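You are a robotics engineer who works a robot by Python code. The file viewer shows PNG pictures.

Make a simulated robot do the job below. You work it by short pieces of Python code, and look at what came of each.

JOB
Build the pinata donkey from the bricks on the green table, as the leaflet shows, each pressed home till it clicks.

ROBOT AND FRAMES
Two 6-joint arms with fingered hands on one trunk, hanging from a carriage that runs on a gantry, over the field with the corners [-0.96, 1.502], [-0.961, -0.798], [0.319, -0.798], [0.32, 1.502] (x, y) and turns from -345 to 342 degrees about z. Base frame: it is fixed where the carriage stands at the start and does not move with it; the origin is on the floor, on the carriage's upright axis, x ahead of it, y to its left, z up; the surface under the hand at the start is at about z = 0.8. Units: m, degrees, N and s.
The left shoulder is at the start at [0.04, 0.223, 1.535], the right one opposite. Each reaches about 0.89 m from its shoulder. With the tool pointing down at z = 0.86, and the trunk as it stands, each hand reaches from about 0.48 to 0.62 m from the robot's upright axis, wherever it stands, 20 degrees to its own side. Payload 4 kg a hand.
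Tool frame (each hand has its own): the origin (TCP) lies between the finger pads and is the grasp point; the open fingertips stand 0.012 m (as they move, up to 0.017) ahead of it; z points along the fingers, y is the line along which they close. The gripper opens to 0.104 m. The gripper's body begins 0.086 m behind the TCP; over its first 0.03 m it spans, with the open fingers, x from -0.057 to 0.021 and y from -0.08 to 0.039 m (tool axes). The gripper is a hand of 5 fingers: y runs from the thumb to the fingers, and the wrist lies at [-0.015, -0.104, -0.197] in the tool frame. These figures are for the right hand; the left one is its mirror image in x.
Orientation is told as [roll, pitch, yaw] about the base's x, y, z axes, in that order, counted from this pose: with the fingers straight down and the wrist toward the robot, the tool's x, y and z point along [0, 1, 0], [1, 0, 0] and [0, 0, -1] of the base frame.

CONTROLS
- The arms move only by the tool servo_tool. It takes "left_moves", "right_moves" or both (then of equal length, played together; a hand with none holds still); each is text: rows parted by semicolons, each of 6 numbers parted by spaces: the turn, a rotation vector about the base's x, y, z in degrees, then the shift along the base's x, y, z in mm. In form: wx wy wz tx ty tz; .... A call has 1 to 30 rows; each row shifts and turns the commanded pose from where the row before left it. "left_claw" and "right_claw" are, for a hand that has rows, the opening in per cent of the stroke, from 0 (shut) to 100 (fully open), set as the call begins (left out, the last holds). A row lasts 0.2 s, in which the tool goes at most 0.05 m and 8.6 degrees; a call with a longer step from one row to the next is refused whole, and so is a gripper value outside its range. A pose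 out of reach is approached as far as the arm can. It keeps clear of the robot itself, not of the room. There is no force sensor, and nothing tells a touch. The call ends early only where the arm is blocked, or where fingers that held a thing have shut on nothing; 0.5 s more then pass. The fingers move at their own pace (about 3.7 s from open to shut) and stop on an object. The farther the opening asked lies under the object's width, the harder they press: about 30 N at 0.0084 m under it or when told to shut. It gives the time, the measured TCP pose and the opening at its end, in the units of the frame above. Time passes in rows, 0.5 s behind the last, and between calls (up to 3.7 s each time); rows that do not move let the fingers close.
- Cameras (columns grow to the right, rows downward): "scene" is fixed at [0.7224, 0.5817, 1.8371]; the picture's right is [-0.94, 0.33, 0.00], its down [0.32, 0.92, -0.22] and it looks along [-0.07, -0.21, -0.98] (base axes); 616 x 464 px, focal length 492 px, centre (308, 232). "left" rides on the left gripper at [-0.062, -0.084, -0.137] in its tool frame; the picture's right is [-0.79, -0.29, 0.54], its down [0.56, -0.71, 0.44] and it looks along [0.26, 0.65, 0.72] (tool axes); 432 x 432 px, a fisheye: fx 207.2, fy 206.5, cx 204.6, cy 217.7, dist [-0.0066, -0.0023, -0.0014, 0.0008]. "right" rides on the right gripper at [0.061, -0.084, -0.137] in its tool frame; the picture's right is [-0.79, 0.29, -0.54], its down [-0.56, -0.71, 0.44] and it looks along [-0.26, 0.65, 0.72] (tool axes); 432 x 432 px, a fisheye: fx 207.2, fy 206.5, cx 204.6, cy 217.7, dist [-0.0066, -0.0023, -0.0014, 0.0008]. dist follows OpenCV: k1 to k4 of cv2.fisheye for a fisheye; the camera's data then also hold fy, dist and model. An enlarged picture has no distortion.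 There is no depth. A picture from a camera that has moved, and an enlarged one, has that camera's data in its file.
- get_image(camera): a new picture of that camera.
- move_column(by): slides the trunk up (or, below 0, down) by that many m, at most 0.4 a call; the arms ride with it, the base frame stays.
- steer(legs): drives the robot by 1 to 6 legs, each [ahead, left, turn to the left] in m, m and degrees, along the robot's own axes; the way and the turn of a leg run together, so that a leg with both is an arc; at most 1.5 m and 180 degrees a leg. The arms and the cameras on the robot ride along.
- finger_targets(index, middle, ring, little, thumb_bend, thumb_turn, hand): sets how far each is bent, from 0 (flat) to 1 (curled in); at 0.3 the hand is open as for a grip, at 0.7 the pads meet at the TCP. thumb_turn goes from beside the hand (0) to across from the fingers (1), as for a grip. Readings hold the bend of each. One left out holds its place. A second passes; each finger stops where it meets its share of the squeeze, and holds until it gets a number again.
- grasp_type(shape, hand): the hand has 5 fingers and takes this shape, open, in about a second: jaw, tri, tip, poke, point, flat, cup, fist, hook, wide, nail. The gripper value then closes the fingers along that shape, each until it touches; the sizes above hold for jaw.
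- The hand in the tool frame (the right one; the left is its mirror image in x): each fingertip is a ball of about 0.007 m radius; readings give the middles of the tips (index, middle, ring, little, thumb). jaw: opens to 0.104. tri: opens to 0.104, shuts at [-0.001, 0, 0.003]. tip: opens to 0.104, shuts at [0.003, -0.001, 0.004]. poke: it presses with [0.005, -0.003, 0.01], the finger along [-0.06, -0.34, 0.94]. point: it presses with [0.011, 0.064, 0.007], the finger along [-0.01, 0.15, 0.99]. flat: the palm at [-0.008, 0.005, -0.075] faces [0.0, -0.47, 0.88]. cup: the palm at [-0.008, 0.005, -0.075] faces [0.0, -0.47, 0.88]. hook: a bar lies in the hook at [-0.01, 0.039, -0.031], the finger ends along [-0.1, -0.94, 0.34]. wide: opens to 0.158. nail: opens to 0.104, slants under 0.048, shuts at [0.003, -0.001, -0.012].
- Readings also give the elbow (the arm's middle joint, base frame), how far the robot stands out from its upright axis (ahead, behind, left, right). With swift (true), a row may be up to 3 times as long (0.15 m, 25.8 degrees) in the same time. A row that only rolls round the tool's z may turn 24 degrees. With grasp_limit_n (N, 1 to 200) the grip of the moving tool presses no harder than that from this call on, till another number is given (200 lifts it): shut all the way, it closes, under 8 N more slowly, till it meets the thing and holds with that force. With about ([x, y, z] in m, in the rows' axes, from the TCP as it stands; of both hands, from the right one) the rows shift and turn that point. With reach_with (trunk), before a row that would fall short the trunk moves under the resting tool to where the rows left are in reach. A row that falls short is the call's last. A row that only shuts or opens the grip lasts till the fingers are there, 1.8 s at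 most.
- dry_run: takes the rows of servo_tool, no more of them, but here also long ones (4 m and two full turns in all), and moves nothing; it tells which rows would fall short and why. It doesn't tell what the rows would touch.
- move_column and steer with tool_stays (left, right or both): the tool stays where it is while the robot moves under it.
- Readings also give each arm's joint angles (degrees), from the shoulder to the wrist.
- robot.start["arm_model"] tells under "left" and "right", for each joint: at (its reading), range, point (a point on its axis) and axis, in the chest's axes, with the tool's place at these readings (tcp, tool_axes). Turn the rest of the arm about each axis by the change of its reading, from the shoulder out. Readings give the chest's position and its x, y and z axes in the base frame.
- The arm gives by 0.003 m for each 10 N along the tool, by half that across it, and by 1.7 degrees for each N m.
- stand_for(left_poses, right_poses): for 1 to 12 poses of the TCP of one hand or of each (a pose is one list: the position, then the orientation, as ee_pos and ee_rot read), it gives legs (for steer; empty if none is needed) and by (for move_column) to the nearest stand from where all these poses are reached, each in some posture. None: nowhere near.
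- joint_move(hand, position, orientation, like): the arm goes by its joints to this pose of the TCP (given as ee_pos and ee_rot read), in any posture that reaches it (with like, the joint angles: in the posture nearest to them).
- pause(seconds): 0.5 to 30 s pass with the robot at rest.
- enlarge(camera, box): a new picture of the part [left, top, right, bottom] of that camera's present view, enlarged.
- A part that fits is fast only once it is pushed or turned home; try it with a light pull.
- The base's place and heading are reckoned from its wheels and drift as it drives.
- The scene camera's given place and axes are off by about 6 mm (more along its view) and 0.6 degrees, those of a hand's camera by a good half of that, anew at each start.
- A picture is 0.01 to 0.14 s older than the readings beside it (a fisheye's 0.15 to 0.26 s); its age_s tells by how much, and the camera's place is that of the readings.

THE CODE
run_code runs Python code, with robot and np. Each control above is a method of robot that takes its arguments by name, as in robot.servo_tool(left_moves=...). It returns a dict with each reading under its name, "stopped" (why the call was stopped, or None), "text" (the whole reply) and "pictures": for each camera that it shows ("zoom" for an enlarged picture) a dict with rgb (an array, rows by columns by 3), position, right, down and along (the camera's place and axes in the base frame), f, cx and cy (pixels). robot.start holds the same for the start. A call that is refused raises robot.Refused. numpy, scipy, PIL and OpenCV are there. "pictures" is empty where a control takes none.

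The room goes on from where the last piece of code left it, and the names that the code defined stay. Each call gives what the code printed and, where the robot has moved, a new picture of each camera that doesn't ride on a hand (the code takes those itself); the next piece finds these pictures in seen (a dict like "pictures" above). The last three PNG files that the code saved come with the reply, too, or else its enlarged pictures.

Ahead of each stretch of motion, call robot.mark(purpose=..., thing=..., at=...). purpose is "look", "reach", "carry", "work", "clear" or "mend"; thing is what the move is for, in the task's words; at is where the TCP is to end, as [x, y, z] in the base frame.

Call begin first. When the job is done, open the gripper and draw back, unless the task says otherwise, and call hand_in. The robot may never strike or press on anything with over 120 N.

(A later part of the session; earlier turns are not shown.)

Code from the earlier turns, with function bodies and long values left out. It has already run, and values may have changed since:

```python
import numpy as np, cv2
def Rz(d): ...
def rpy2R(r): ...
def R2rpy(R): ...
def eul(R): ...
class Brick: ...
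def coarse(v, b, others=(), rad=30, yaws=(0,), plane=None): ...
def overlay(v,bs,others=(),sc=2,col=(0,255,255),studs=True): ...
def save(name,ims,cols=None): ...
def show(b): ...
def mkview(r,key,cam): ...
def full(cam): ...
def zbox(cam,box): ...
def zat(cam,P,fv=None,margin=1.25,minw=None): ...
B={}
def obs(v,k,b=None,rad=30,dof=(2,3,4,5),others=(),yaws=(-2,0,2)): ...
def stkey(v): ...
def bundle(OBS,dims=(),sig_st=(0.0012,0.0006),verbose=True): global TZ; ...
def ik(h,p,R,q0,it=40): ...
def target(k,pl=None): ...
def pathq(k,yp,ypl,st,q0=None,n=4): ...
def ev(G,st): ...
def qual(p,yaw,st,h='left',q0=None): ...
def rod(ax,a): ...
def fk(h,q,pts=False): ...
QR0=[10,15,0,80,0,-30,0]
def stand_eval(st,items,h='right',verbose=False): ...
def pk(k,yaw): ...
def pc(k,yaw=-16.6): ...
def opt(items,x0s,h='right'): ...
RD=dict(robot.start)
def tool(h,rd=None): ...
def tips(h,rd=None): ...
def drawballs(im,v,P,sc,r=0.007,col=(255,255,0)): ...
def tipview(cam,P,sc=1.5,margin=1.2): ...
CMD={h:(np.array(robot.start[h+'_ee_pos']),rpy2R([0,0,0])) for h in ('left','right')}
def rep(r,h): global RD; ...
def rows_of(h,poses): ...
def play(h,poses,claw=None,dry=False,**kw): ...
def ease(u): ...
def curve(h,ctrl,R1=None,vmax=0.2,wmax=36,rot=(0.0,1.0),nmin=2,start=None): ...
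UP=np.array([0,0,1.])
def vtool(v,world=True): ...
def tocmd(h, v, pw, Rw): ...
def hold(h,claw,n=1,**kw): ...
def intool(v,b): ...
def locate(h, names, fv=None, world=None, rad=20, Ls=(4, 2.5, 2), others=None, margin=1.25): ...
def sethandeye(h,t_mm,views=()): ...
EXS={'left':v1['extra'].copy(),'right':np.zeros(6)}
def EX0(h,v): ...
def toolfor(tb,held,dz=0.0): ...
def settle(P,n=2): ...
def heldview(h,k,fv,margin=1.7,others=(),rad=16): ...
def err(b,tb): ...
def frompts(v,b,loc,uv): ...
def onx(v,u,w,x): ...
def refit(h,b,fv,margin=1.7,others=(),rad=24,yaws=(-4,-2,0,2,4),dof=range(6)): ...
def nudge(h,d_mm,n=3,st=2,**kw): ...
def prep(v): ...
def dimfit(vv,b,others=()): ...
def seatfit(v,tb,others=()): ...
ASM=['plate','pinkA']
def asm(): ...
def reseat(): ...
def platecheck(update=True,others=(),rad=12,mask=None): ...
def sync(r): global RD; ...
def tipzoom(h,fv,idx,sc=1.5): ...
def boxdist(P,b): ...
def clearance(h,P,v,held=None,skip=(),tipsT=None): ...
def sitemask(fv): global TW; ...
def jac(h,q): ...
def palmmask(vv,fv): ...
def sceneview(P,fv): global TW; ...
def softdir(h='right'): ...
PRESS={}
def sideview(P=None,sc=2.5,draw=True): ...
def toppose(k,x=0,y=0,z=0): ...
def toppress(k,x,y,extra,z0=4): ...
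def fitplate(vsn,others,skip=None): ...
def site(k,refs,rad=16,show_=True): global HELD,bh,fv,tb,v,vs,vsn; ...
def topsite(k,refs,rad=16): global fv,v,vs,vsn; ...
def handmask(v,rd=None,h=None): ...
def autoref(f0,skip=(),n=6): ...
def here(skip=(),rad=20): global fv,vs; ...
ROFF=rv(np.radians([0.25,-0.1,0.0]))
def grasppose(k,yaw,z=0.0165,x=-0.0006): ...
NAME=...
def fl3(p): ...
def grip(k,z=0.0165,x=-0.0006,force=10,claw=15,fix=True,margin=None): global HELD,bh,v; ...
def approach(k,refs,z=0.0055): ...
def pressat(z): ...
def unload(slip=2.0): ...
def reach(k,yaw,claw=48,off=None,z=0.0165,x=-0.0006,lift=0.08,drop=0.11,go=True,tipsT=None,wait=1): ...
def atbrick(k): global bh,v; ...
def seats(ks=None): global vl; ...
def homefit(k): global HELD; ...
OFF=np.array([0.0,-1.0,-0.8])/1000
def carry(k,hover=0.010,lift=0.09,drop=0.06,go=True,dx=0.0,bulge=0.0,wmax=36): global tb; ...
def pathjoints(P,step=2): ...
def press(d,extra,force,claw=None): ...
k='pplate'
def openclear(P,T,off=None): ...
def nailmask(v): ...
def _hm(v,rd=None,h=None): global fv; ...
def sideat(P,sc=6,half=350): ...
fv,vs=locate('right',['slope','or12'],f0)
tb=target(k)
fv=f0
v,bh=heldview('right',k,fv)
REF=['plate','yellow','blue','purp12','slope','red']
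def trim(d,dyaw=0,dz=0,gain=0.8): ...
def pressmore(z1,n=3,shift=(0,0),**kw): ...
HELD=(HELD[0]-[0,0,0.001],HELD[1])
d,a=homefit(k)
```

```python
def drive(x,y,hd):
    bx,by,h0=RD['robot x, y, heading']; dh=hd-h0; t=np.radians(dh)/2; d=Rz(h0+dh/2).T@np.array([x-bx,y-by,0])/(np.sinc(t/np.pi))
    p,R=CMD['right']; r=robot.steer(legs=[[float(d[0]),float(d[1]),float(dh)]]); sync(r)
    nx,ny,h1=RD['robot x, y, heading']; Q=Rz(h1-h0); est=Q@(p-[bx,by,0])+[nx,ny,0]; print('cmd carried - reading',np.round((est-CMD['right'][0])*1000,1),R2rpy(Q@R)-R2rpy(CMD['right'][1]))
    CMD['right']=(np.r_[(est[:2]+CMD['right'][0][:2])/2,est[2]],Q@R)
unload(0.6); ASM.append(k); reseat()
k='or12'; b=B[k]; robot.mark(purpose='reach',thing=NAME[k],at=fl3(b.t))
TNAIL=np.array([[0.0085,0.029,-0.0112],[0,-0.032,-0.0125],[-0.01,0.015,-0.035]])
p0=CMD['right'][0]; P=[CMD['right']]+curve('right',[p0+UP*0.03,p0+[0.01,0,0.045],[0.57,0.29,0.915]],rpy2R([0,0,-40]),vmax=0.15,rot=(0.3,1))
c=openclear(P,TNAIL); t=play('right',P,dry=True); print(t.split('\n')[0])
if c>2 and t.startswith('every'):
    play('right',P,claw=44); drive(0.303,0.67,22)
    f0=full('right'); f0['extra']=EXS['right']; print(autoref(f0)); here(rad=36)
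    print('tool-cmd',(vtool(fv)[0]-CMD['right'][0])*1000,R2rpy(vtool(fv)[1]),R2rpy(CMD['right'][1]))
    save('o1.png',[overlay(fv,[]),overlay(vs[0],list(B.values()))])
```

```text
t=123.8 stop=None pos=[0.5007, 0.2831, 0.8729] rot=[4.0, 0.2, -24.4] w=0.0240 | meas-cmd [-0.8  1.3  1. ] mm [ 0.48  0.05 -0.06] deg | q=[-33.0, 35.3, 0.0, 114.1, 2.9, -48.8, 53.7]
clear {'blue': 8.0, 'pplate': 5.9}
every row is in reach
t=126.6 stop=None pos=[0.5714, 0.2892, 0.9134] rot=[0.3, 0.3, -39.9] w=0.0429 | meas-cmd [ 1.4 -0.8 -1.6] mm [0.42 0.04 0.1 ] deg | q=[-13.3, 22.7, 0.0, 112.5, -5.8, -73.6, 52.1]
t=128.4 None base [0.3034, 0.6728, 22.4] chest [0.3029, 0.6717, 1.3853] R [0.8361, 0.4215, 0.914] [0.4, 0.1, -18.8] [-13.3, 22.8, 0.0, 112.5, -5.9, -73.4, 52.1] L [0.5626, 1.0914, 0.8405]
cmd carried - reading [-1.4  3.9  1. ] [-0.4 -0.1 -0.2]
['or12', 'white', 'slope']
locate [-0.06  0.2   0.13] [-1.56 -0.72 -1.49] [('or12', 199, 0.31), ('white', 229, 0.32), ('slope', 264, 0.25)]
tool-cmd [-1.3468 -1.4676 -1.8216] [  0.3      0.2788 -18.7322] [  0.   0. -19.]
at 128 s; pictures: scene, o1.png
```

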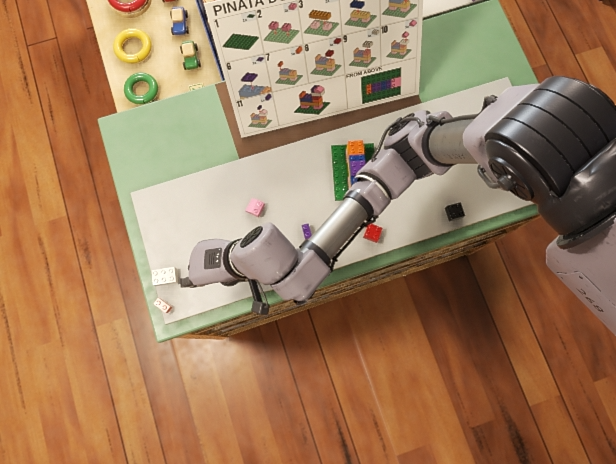

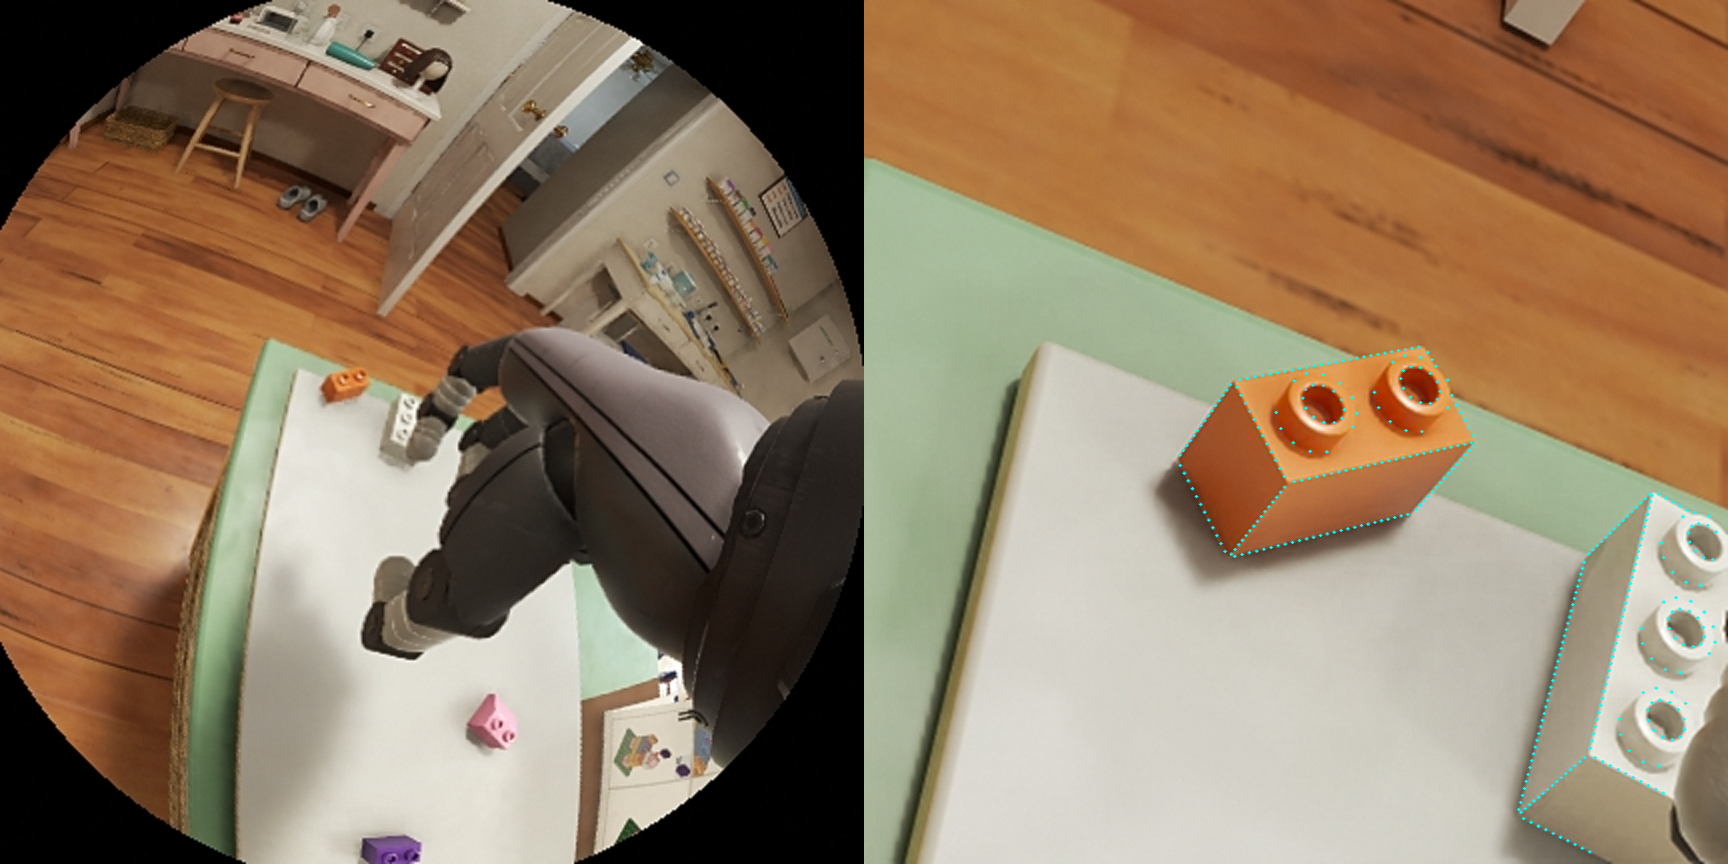

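```python
Rw=rpy2R([0,0,eul(b.R)[2]-90-10]); pw=b.t-Rw@np.array([0.0040,-0.0016,0.0002]); pg,Rg=tocmd('right',fv,pw,Rw)
P=curve('right',[pg+UP*0.10,pg+UP*0.06,pg],Rg,vmax=0.15,rot=(0,0.75)); c=openclear(P,TNAIL,vtool(fv)[0]-CMD['right'][0]); t=play('right',P,dry=True); print(t.split('\n')[0]); pathjoints(P,4)
if t.startswith('every'):
    r=play('right',settle(P)); print(r['right_fingertips'])
    im=atbrick(k); p,R=vtool(v); print('tips in brick',((np.array(RD['right_fingertips'])@R.T+p)[[0,4]]-b.t)@b.R*1000)
    vsn=zat('scene',b.corners()); save('o1.png',[im,overlay(vsn,[])[:,200:1032]])
```

```text
clear {'white': 13.7, 'or12': 6.4}
every row is in reach
1 [0.838 0.423 0.915] [-13.  22.   0. 112.  -7. -74.  53.] 0.0001 0.109
5 [0.892 0.421 0.91 ] [  2.  16.   0.  97. -17. -82.  64.] 0.0 0.132
9 [0.962 0.419 0.867] [ 21.  13.   0.  64. -25. -80.  84.] 0.0 0.112
13 [0.969 0.418 0.813] [ 25.  11.   0.  47. -29. -70.  92.] 0.0002 0.082
14 [0.969 0.418 0.811] [ 25.  11.   0.  46. -29. -69.  92.] 0.0 0.081
t=131.6 stop=None pos=[0.9695, 0.4162, 0.8085] rot=[0.1, 0.0, -64.0] w=0.0429 | meas-cmd [ 1.  -2.3 -2.2] mm [ 0.43 -0.24  0.23] deg | q=[25.1, 11.1, 0.0, 46.3, -28.7, -68.6, 91.9]
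[[0.0089, 0.0286, -0.0112], [-0.0098, -0.0038, -0.0466], [-0.0256, -0.0071, -0.057], [-0.0413, -0.01, -0.0618], [0.0013, -0.0309, -0.0131]]
locate [0.02 0.11 0.12] [-3.44  1.06 -0.57] [('or12', 197, 0.28)]
[('right', 197, 0.26)] or12 t=[970.05 420.83 808.79] rpy=[ 0.08  0.21 36.05] in tool [ 4.07 -1.15  0.55] | tool-cmd [-1.64 -0.44 -1.4 ]
tool rpy [  0.0238   0.05   -63.8941]
tips in brick [[ -0.4014 -30.0864  11.8004]
 [  2.3706  29.8314  13.7491]]
at 132 s; pictures: scene, o1.png
```

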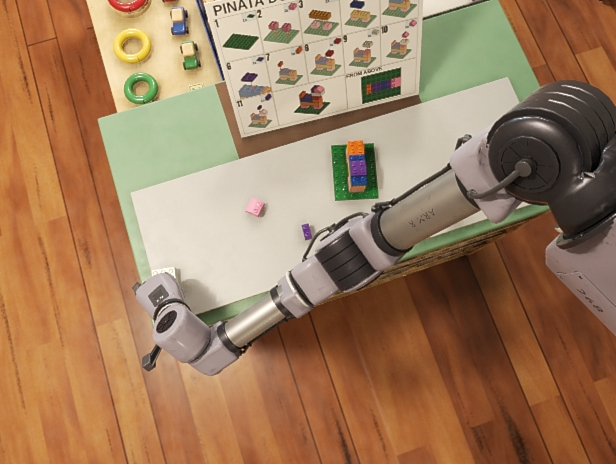

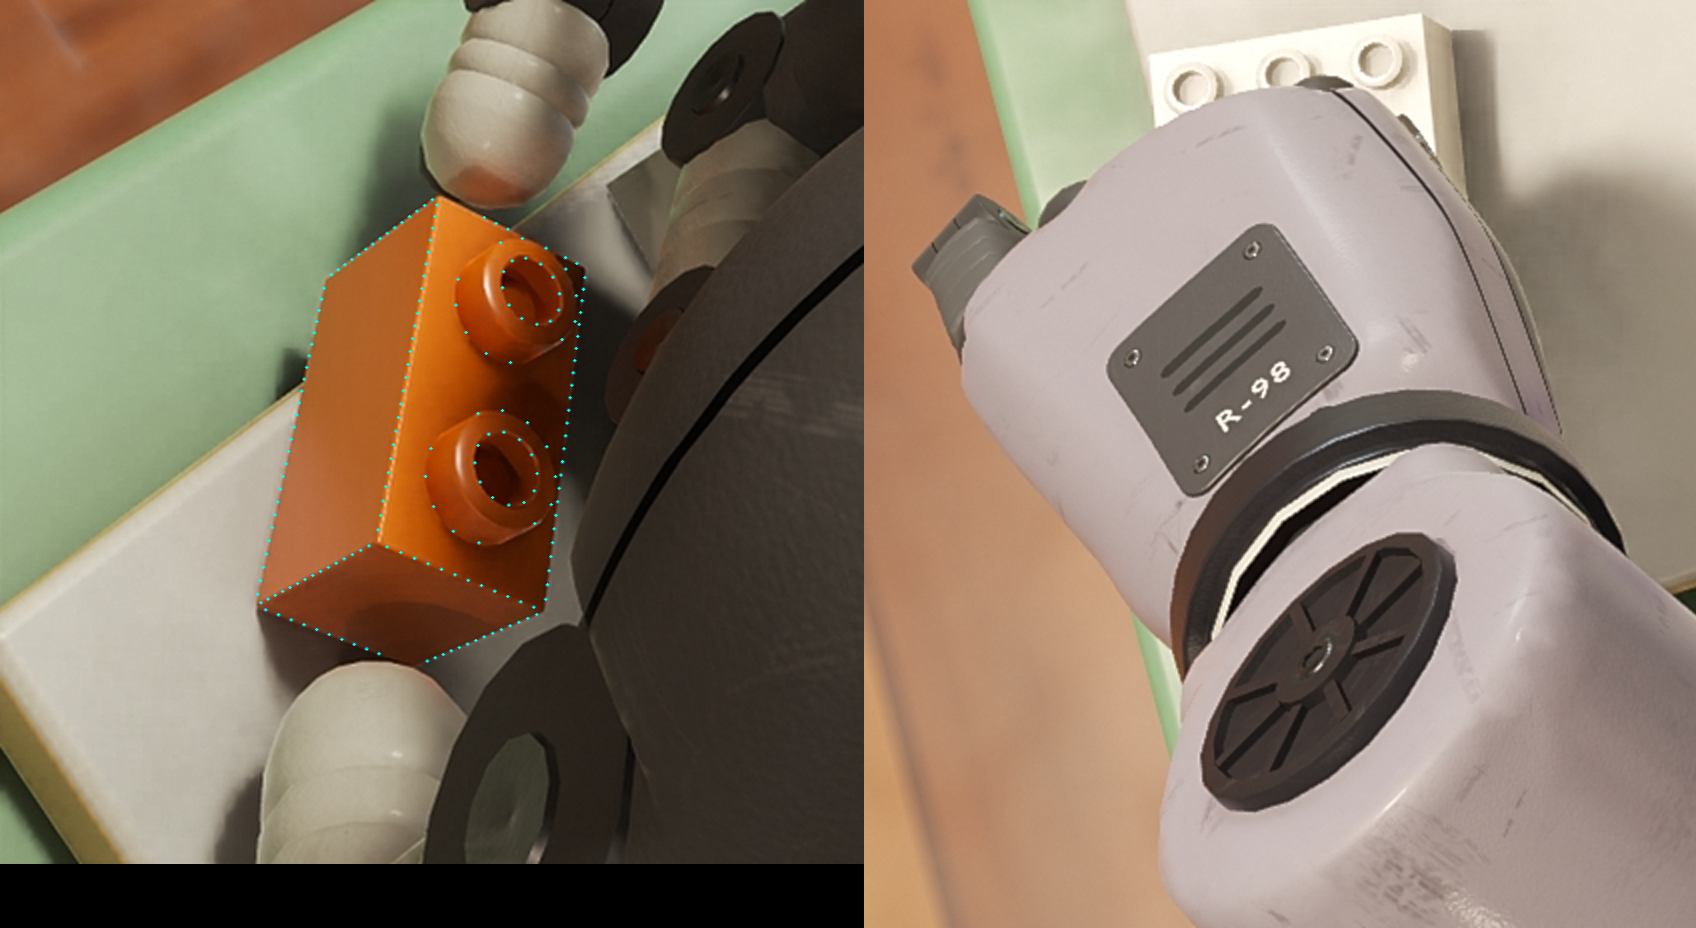

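```python
r=hold('right',10,n=4,grasp_limit_n=8); print(r['right_fingertips'])
f0=full('right'); f0['extra']=EXS['right']; fv=f0
v=refit('right',bh,fv,rad=20); HELD=intool(v,bh); B[k]=bh.copy(); im0=overlay(v,[bh]); p,R=vtool(v); print('tips in brick',((np.array(RD['right_fingertips'])@R.T+p)[[0,4]]-bh.t)@bh.R*1000)
save('o1.png',im0)
if abs(eul(bh.R)[:2]).max()<4 and r['right_gripper_width']>0.02:
    robot.mark(purpose='carry',thing=NAME[k],at=fl3(target(k).t))
    p0=CMD['right'][0]; P=curve('right',[p0+UP*0.07,[0.93,0.425,0.915],[0.855,0.43,0.915]],rpy2R([0,0,-28]),vmax=0.15,rot=(0.2,1)); clearance('right',P,v,k)
    r=play('right',P); print(r['right_fingertips'])
    f0=full('right'); f0['extra']=EXS['right']; fv=f0; v,bh=heldview('right',k,fv); save('o1.png',[im0,overlay(v,[bh])])
```

```text
t=133.5 stop=None pos=[0.9694, 0.4161, 0.8084] rot=[0.1, 0.0, -64.0] w=0.0263 | meas-cmd [ 0.9 -2.4 -2.3] mm [ 0.43 -0.24  0.23] deg | q=[25.0, 11.1, 0.0, 46.3, -28.6, -68.6, 91.9]
[[0.0081, 0.0191, -0.0118], [-0.0095, -0.0034, -0.057], [-0.0274, -0.0058, -0.0646], [-0.0424, -0.0078, -0.0687], [-0.0004, -0.0229, -0.0129]]
[('right', 155, 0.19)] or12 t=[969.78 420.9  808.75] rpy=[-0.46  0.11 36.61] in tool [ 4.11 -1.32  0.59] | tool-cmd [-1.87 -0.55 -1.39]
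tips in brick [[  0.1735 -20.9106  12.1978]
 [ -0.5383  21.9234  13.6818]]
clearance mm {}
t=136.1 stop=None pos=[0.8545, 0.4281, 0.9132] rot=[0.1, 0.4, -27.6] w=0.0263 | meas-cmd [-0.5 -1.9 -1.8] mm [0.28 0.31 0.4 ] deg | q=[-6.7, 18.0, 0.0, 107.2, -11.8, -78.4, 55.8]
[[0.0081, 0.0191, -0.0118], [-0.0101, -0.0023, -0.0589], [-0.027, -0.006, -0.0659], [-0.043, -0.0073, -0.0697], [-0.0004, -0.0229, -0.0129]]
[('right', 154, 0.11)] or12 t=[852.86 435.23 912.88] rpy=[-0.2  -0.05 72.95] in tool [ 4.   -1.16  0.88] moved [-0.11  0.15  0.29] [-0.12  0.02  0.01]
at 136 s; pictures: scene, o1.png
```

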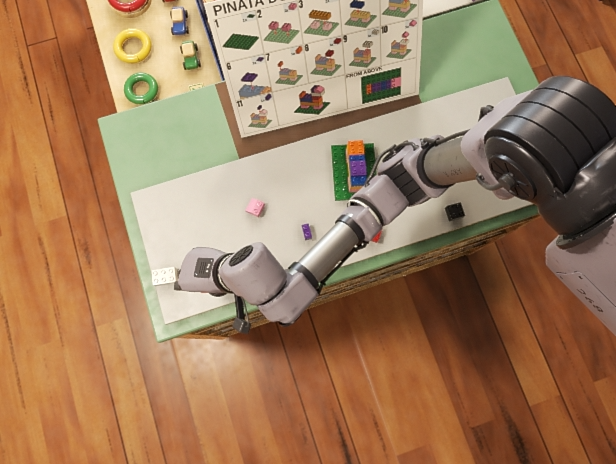

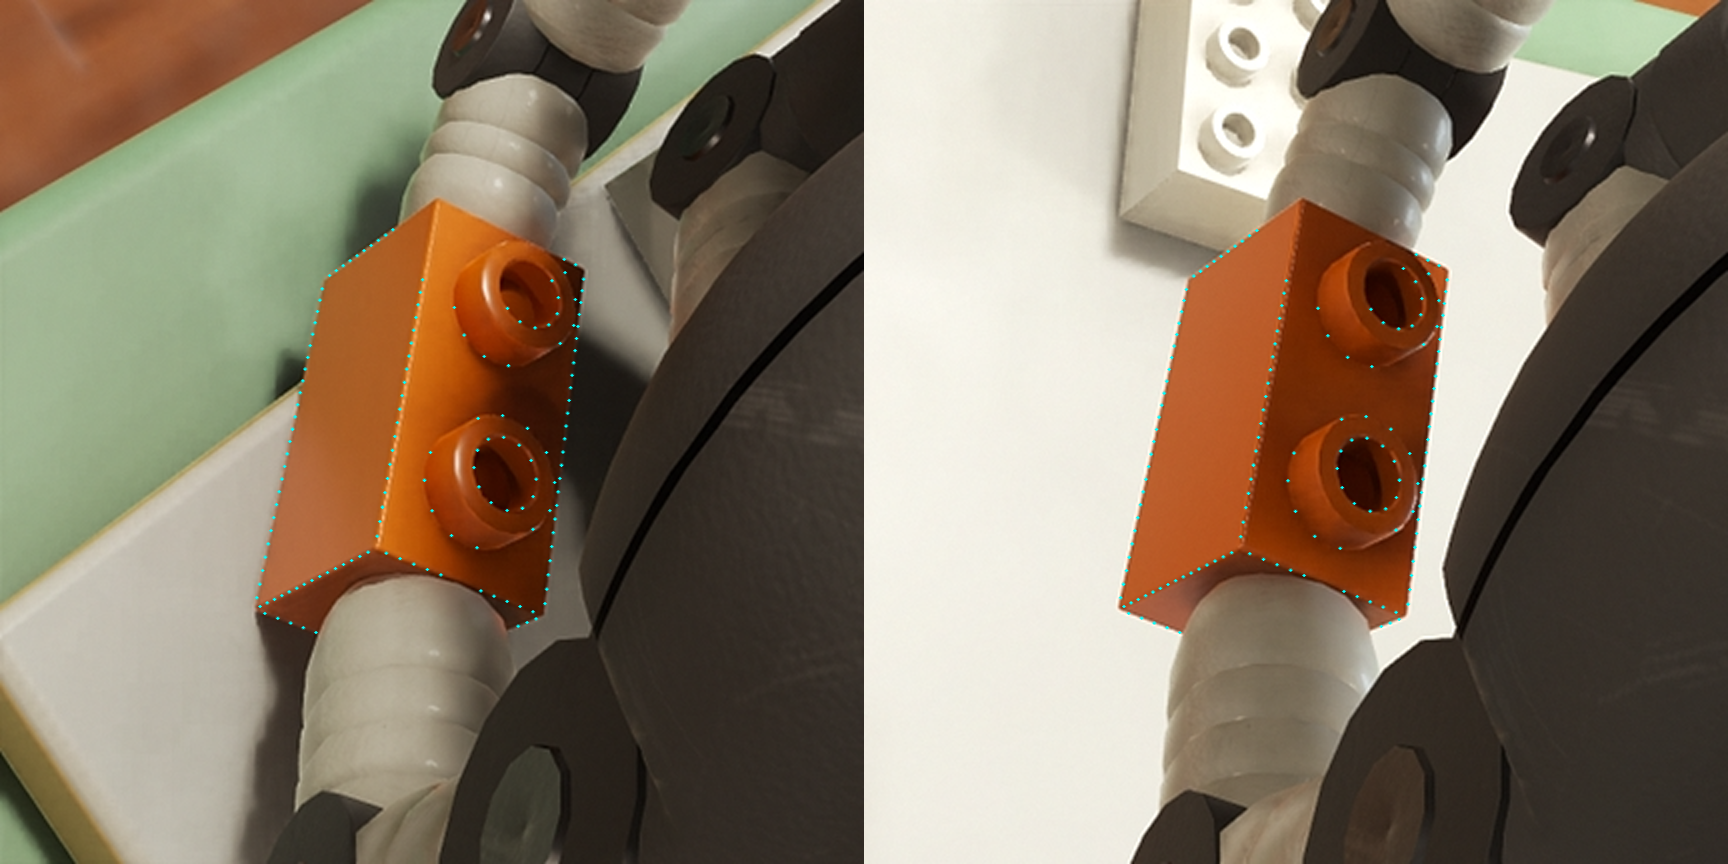

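```python
HELD=intool(v,bh)
drive(0.15,0.68,0)
def afterdrive(k):
    global OFF,ROFF,v,bh,HELD
    f0=full('right'); f0['extra']=EXS['right']; p,R=vtool(f0); B[k].t=p+R@HELD[0]; B[k].R=R@HELD[1]
    here(skip=[k,'plate'],rad=36); print('tool-cmd',(vtool(fv)[0]-CMD['right'][0])*1000,R2rpy(vtool(fv)[1]),R2rpy(CMD['right'][1]))
    OFF=vtool(fv)[0]-CMD['right'][0]; ROFF=vtool(fv)[1]@CMD['right'][1].T
    v,bh=heldview('right',k,fv); HELD=intool(v,bh); B[k]=bh.copy()
    save('o2.png',[overlay(fv,[]),overlay(vs[0],list(B.values()))])
afterdrive(k)
```

```text
t=138.0 None base [0.1523, 0.6824, -0.8] chest [0.1512, 0.6791, 1.3866] R [0.5623, 0.2395, 0.9134] [0.3, -0.1, -50.7] [-6.9, 18.0, 0.0, 107.3, -12.1, -78.0, 56.1] L [0.5536, 0.9653, 0.8403]
cmd carried - reading [0.2 2.  1.6] [-0.3  0.1 -0.6]
locate [-0.   -0.02  0.06] [-0.87 -2.6  -0.21] [('pplate', 267, 0.34), ('blue', 344, 0.17), ('orange', 247, 0.5), ('yellow', 254, 0.19), ('pinkA', 149, 0.14), ('purp12', 179, 0.34)]
tool-cmd [ 1.472  -1.1392 -0.9588] [  0.353   -0.0181 -50.7142] [  0.    0.  -51.3]
[('right', 157, 0.12)] or12 t=[566.31 242.96 913.51] rpy=[-0.68 -0.22 49.74] in tool [ 4.16 -1.27  0.56] moved [ 0.15 -0.11 -0.32] [0.04 0.   0.03]
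at 138 s; pictures: scene, o2.png
```

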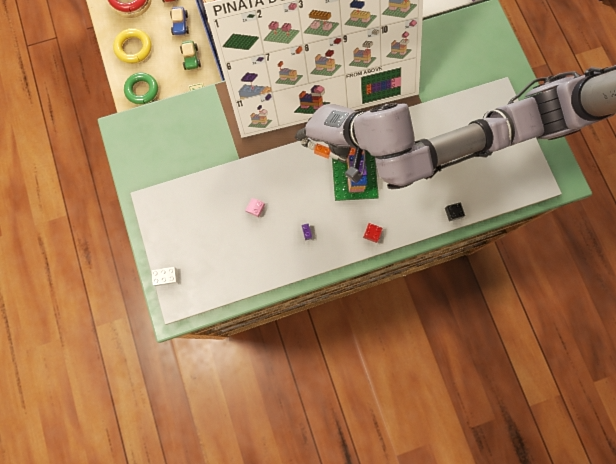

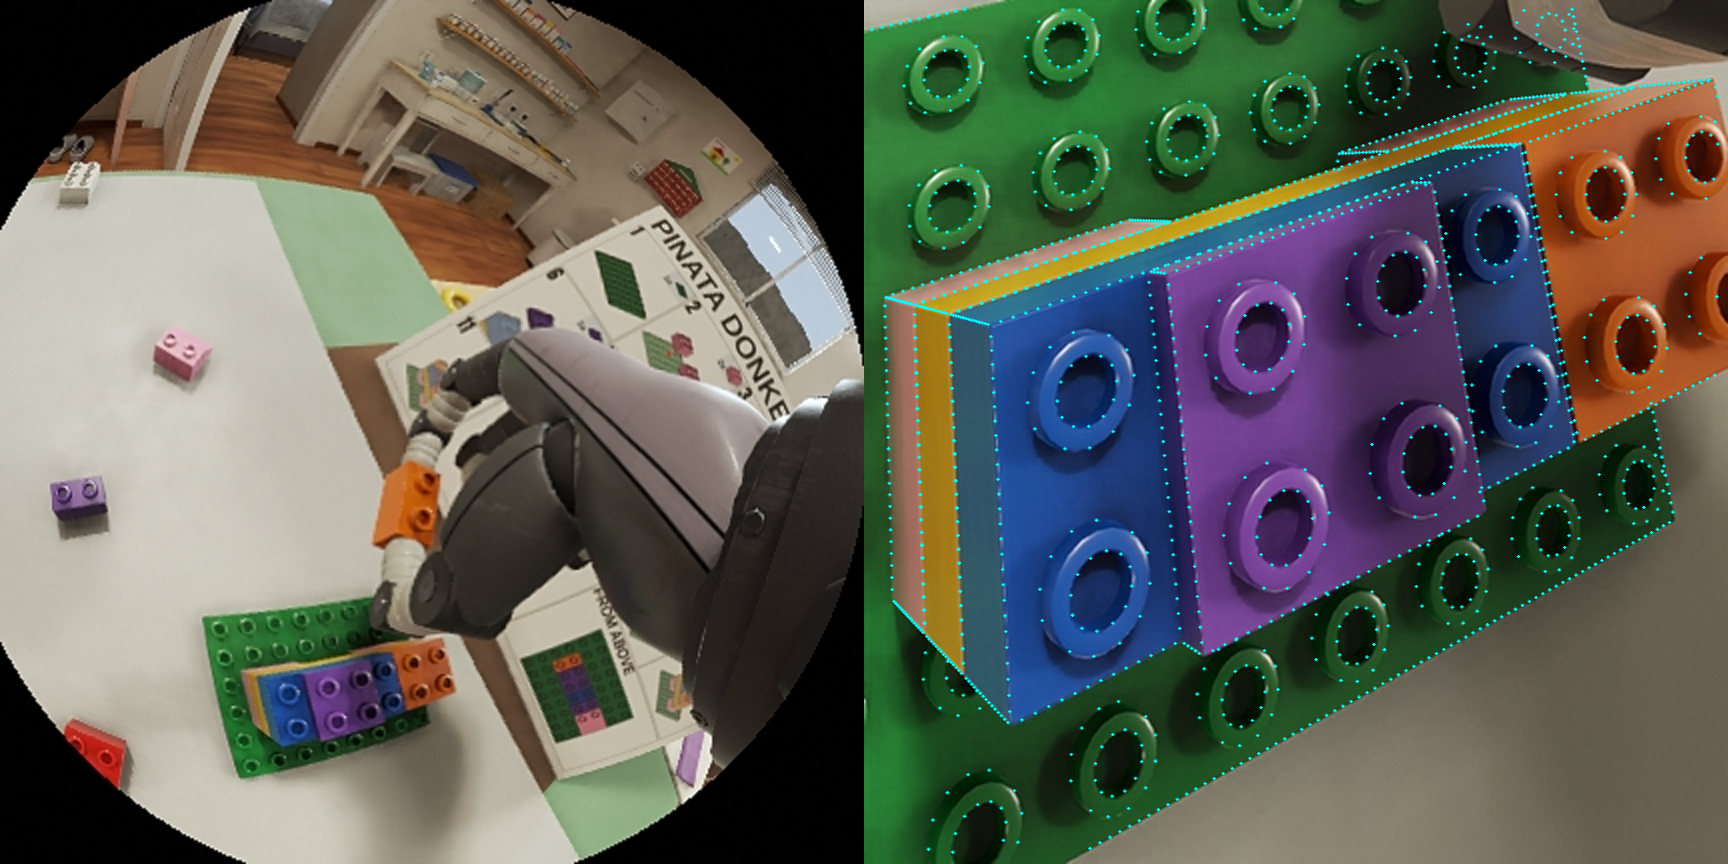

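```python
def tohover(k,hover,dx,ctrl):
    global tb
    tb=target(k); pw,Rw=toolfor(tb,HELD,hover); ex=B['plate'].R[:,0]; ph=pw-OFF+ex*dx; Rh=ROFF.T@Rw
    P=curve('right',ctrl(CMD['right'][0],ph)+[ph],Rh,vmax=0.14,rot=(0,0.75)); o=clearance('right',P,v,k); t=play('right',P,dry=True); print(t.split('\n')[0],R2rpy(Rh),len(P)); pathjoints(P,4)
    if t.startswith('every') and min(list(o.values())+[9])>1.2:
        play('right',settle(P,3)); return True
    return False
REF=['plate','yellow','blue','purp12','slope','red']
if tohover(k,0.0105,0.0012,lambda p0,ph:[[ph[0]+0.005,ph[1]+0.008,p0[2]+0.005]]): d,a=site(k,REF)
```

```text
clearance mm {'blue': 6.3, 'pplate': 1.7}
every row is in reach [ -0.3035   0.7786 -26.3912] 8
1 [0.56  0.244 0.915] [ -8.  18.   0. 108. -12. -78.  55.] 0.0001 0.118
5 [0.52  0.297 0.909] [-19.  17.   0. 119.  -5. -70.  38.] 0.0 0.104
8 [0.505 0.307 0.885] [-21.  15.   0. 117.  -7. -65.  36.] 0.0 0.113
t=140.2 stop=None pos=[0.5071, 0.3055, 0.8825] rot=[0.0, 0.6, -25.9] w=0.0263 | meas-cmd [ 2.  -1.1 -2.2] mm [ 0.19 -0.29  0.49] deg | q=[-21.1, 14.2, 0.0, 116.6, -6.9, -64.1, 35.3]
locate [-0.08  0.03  0.01] [-2.37 -0.77  0.61] [('plate', 861, 0.33), ('yellow', 126, 0.4), ('blue', 115, 0.41), ('purp12', 165, 0.49), ('slope', 206, 0.39), ('red', 296, 0.49)]
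plate moved [-0.03  0.  ] 0.0 [('scene', 1145, 0.25)]
[('right', 152, 0.16)] or12 t=[506.63 309.23 881.35] rpy=[-0.09 -0.28 74.42] in tool [ 4.09 -1.1   0.98] moved [-0.06  0.16  0.42] [0.04 0.39 0.1 ]
  off seat (plate axes) mm [0.57 0.45 8.64] deg [-0.09 -0.28 -0.23]
  both [('right', 152, 0.37), ('scene', 98, 0.24)]  off seat (plate axes) mm [0.89 0.84 9.26] deg [ 0.12 -0.26 -0.39]
  tool-cmd [ 0.71 -1.49 -2.38] in tool [ 4.33 -1.55  0.37] chest tilt [0.0, 0.0] tips [[0.0081, 0.0191, -0.0118], [-0.0101, -0.0023, -0.0589], [-0.0004, -0.0229, -0.0129]]
at 140 s; pictures: scene, o1.png
```

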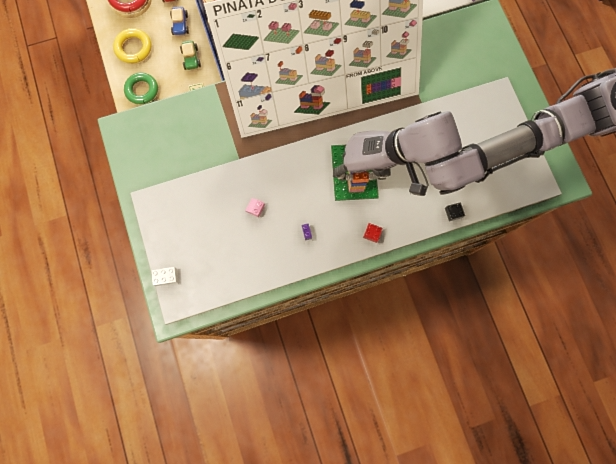

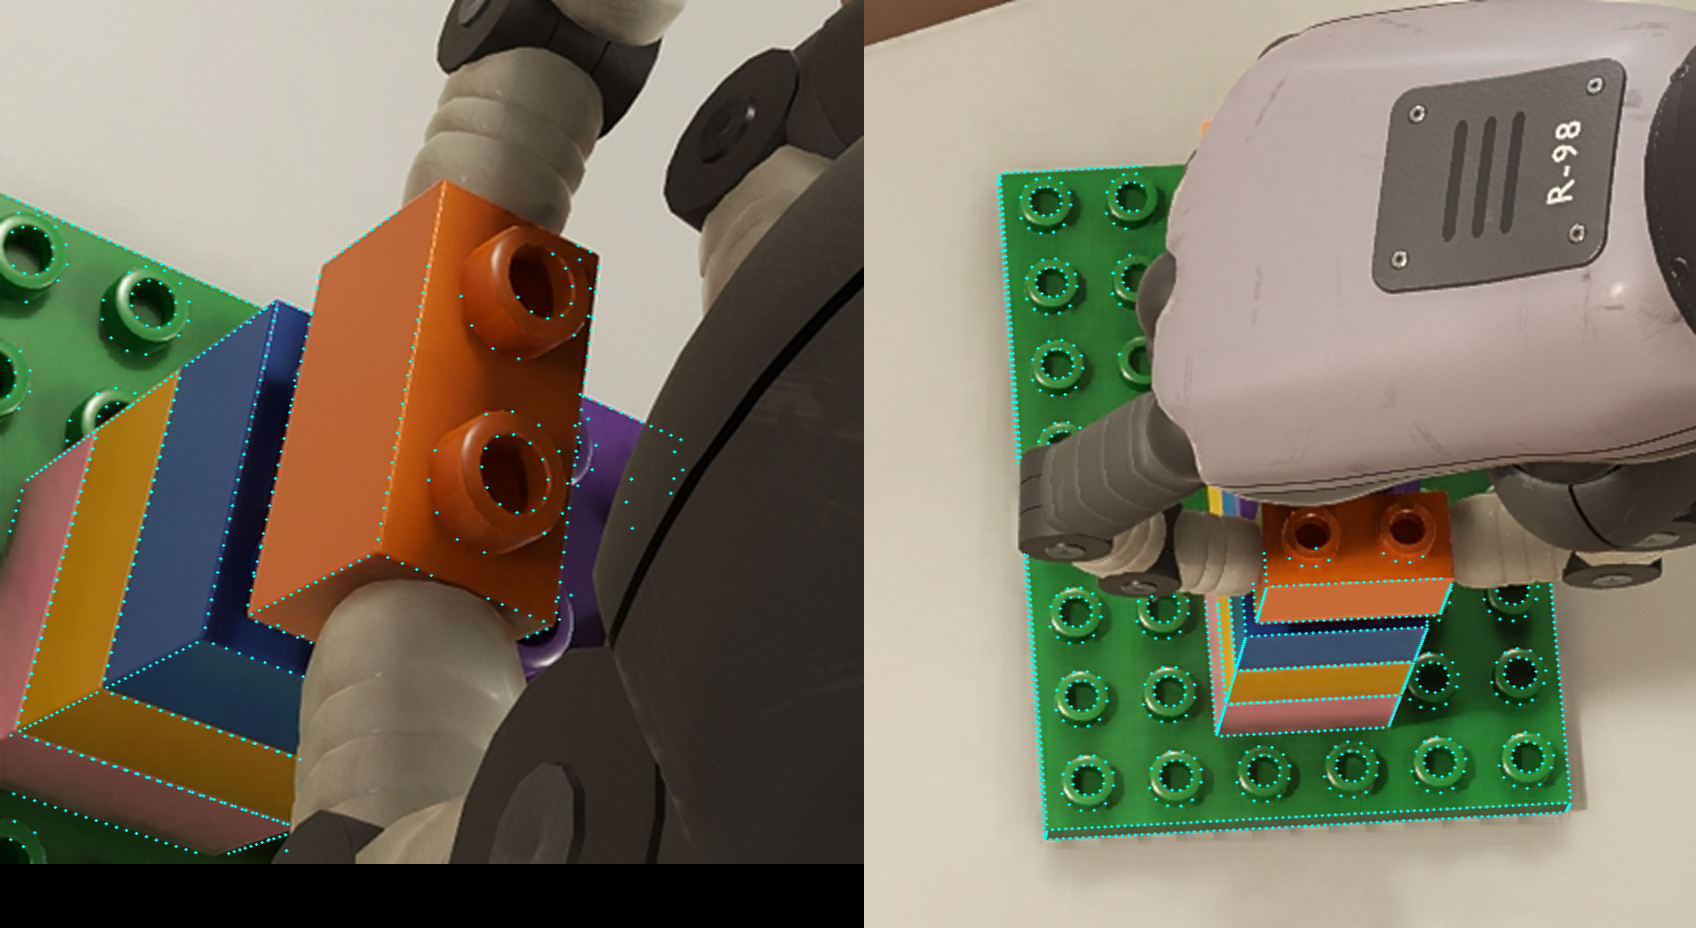

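```python
d,a=trim(np.array([0.55,0.75]),0.3,-3.5,1.0)
if np.hypot(d[0],d[1])<0.9 and abs(a).max()<1.5:
    r=press(d*[.9,.9,1],7.5,14); HELD=(HELD[0]-[0,0,0.0015],HELD[1]); d,a=site(k,REF); d,a=homefit(k)
```

```text
t=140.9 stop=None pos=[0.5058, 0.3054, 0.8805] rot=[-0.1, 0.7, -25.5] w=0.0263 | meas-cmd [ 0.1 -0.4 -0.7] mm [ 0.15 -0.16  0.59] deg | q=[-21.2, 14.3, 0.0, 116.1, -6.6, -63.4, 34.9]
locate [-0.05  0.06  0.02] [-0.9  -1.82 -0.34] [('plate', 855, 0.32), ('yellow', 122, 0.34), ('blue', 106, 0.34), ('purp12', 164, 0.36), ('slope', 209, 0.29), ('red', 295, 0.49)]
plate moved [0.01 0.  ] 0.0 [('scene', 1182, 0.25)]
[('right', 153, 0.2)] or12 t=[506.4  309.35 878.3 ] rpy=[ 0.   -0.34 74.91] in tool [ 4.12 -1.17  0.89] moved [-0.21  0.38  0.52] [-0.19  0.03 -0.21]
  off seat (plate axes) mm [0.62 0.71 5.59] deg [ 0.   -0.34  0.26]
  both [('right', 154, 0.27), ('scene', 90, 0.18)]  off seat (plate axes) mm [0.86 1.02 6.1 ] deg [ 0.15 -0.31  0.15]
  tool-cmd [-0.04 -0.7  -2.04] in tool [ 4.31 -1.53  0.39] chest tilt [0.0, 0.0] tips [[0.0081, 0.0191, -0.0118], [-0.0101, -0.0023, -0.0589], [-0.0004, -0.0229, -0.0129]]
at 141 s; pictures: scene, o1.png
```

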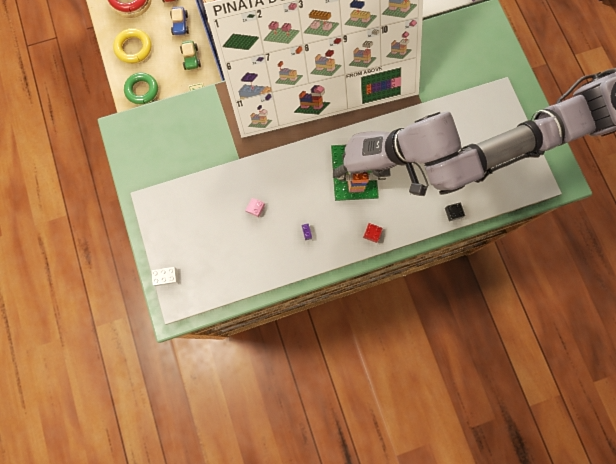

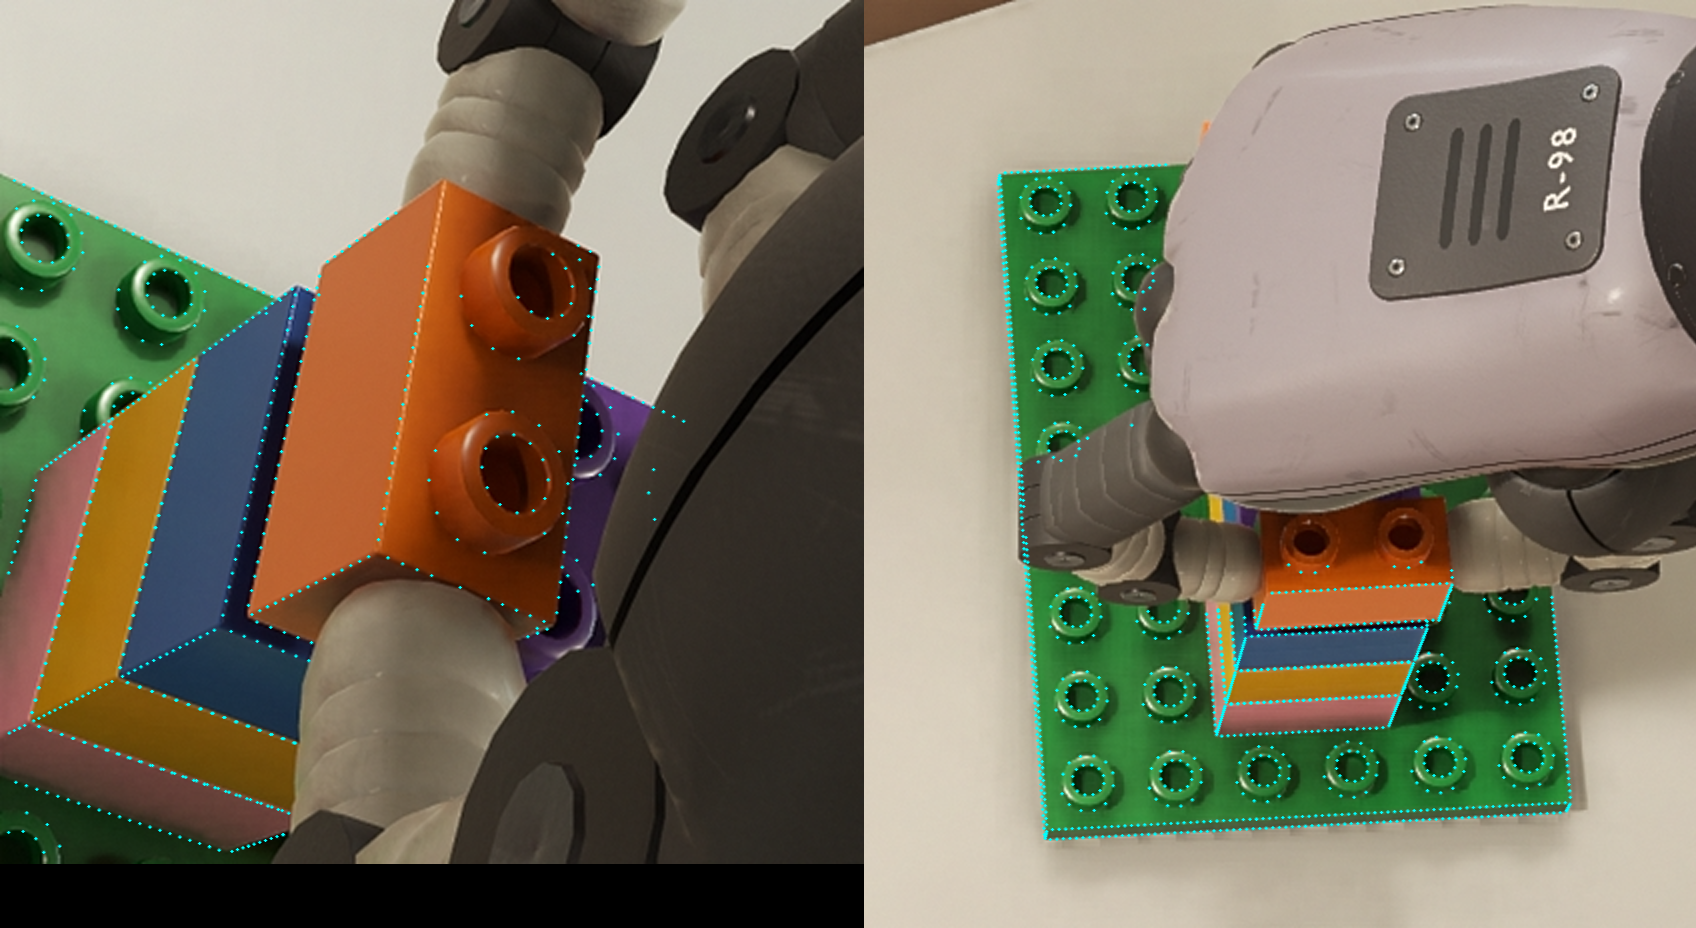

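```python
d,a=trim(d,0,-0.7,1.0)
if np.hypot(d[0],d[1])<0.9 and abs(a).max()<1.5:
    r=press(d*[.9,.9,1],7.5,14); HELD=(HELD[0]-[0,0,0.0015],HELD[1]); d,a=site(k,REF); d,a=homefit(k)
```

```text
t=141.8 stop=None pos=[0.507, 0.3053, 0.8794] rot=[-0.2, 0.7, -25.5] w=0.0263 | meas-cmd [ 0.5  0.6 -1.1] mm [ 0.06 -0.12  0.59] deg | q=[-21.0, 14.4, 0.0, 115.9, -6.5, -63.3, 35.0]
locate [0.08 0.   0.09] [-1.53 -0.91 -1.87] [('plate', 864, 0.37), ('yellow', 127, 0.33), ('blue', 115, 0.24), ('purp12', 166, 0.32), ('slope', 209, 0.25), ('red', 255, 0.46)]
plate moved [-0.01 -0.  ] -0.01 [('scene', 1157, 0.26)]
[('right', 152, 0.15)] or12 t=[507.31 307.82 878.47] rpy=[-0.   -0.32 74.95] in tool [ 4.11 -1.16  0.92] moved [-0.19  0.37  0.53] [-0.15  0.07 -0.1 ]
  off seat (plate axes) mm [-0.61 -0.58  5.76] deg [ 0.   -0.32  0.31]
  both [('right', 154, 0.34), ('scene', 104, 0.93)]  off seat (plate axes) mm [-0.22  0.07  6.7 ] deg [ 0.48  0.53 -0.01]
  tool-cmd [ 0.11 -1.12 -1.14] in tool [ 4.38 -1.87 -0.01] chest tilt [0.0, 0.0] tips [[0.0081, 0.0191, -0.0118], [-0.0101, -0.0023, -0.0589], [-0.0004, -0.0229, -0.0129]]
t=143.3 stop=None pos=[0.5065, 0.3056, 0.8715] rot=[0.1, 0.0, -25.4] w=0.0270 | meas-cmd [ 3.9 -0.6  5.2] mm [ 0.03 -0.88  0.69] deg | q=[-21.4, 13.7, 0.0, 114.5, -7.5, -61.0, 35.2]
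locate [-0.03  0.02 -0.  ] [-2.48 -1.55 -1.35] [('plate', 850, 0.31), ('yellow', 120, 0.34), ('blue', 73, 0.24), ('purp12', 162, 0.56), ('slope', 205, 0.4), ('red', 296, 0.4)]
plate moved [-0.03 -0.09] 0.03 [('scene', 1056, 0.25)]
[('right', 134, 0.18)] or12 t=[507.09 308.23 872.03] rpy=[-0.07 -0.07 75.76] in tool [ 3.73 -1.6  -0.58] moved [-0.65  0.27  0.94] [ 0.25  0.55 -1.09]
  off seat (plate axes) mm [-0.18 -0.28 -0.68] deg [-0.07 -0.07  1.08]
  both [('right', 142, 0.24), ('scene', 76, 0.24)]  off seat (plate axes) mm [ 0.02 -0.06 -0.38] deg [ 0.06 -0.18  0.89]
  tool-cmd [ 4.33 -2.    5.14] in tool [ 3.89 -1.85 -0.87] chest tilt [0.0005, -0.0006] tips [[0.0081, 0.0191, -0.0118], [-0.0101, -0.0023, -0.0589], [-0.0008, -0.0221, -0.0141]]
HOME? [('right', 142, 0.24), ('scene', 76, 0.25)]  off seat (plate axes) mm [ 0.02 -0.05 -0.38] deg [ 0.05 -0.18  0.89]
  in tool [ 3.89 -1.85 -0.87]
at 143 s; pictures: scene, o1.png
```

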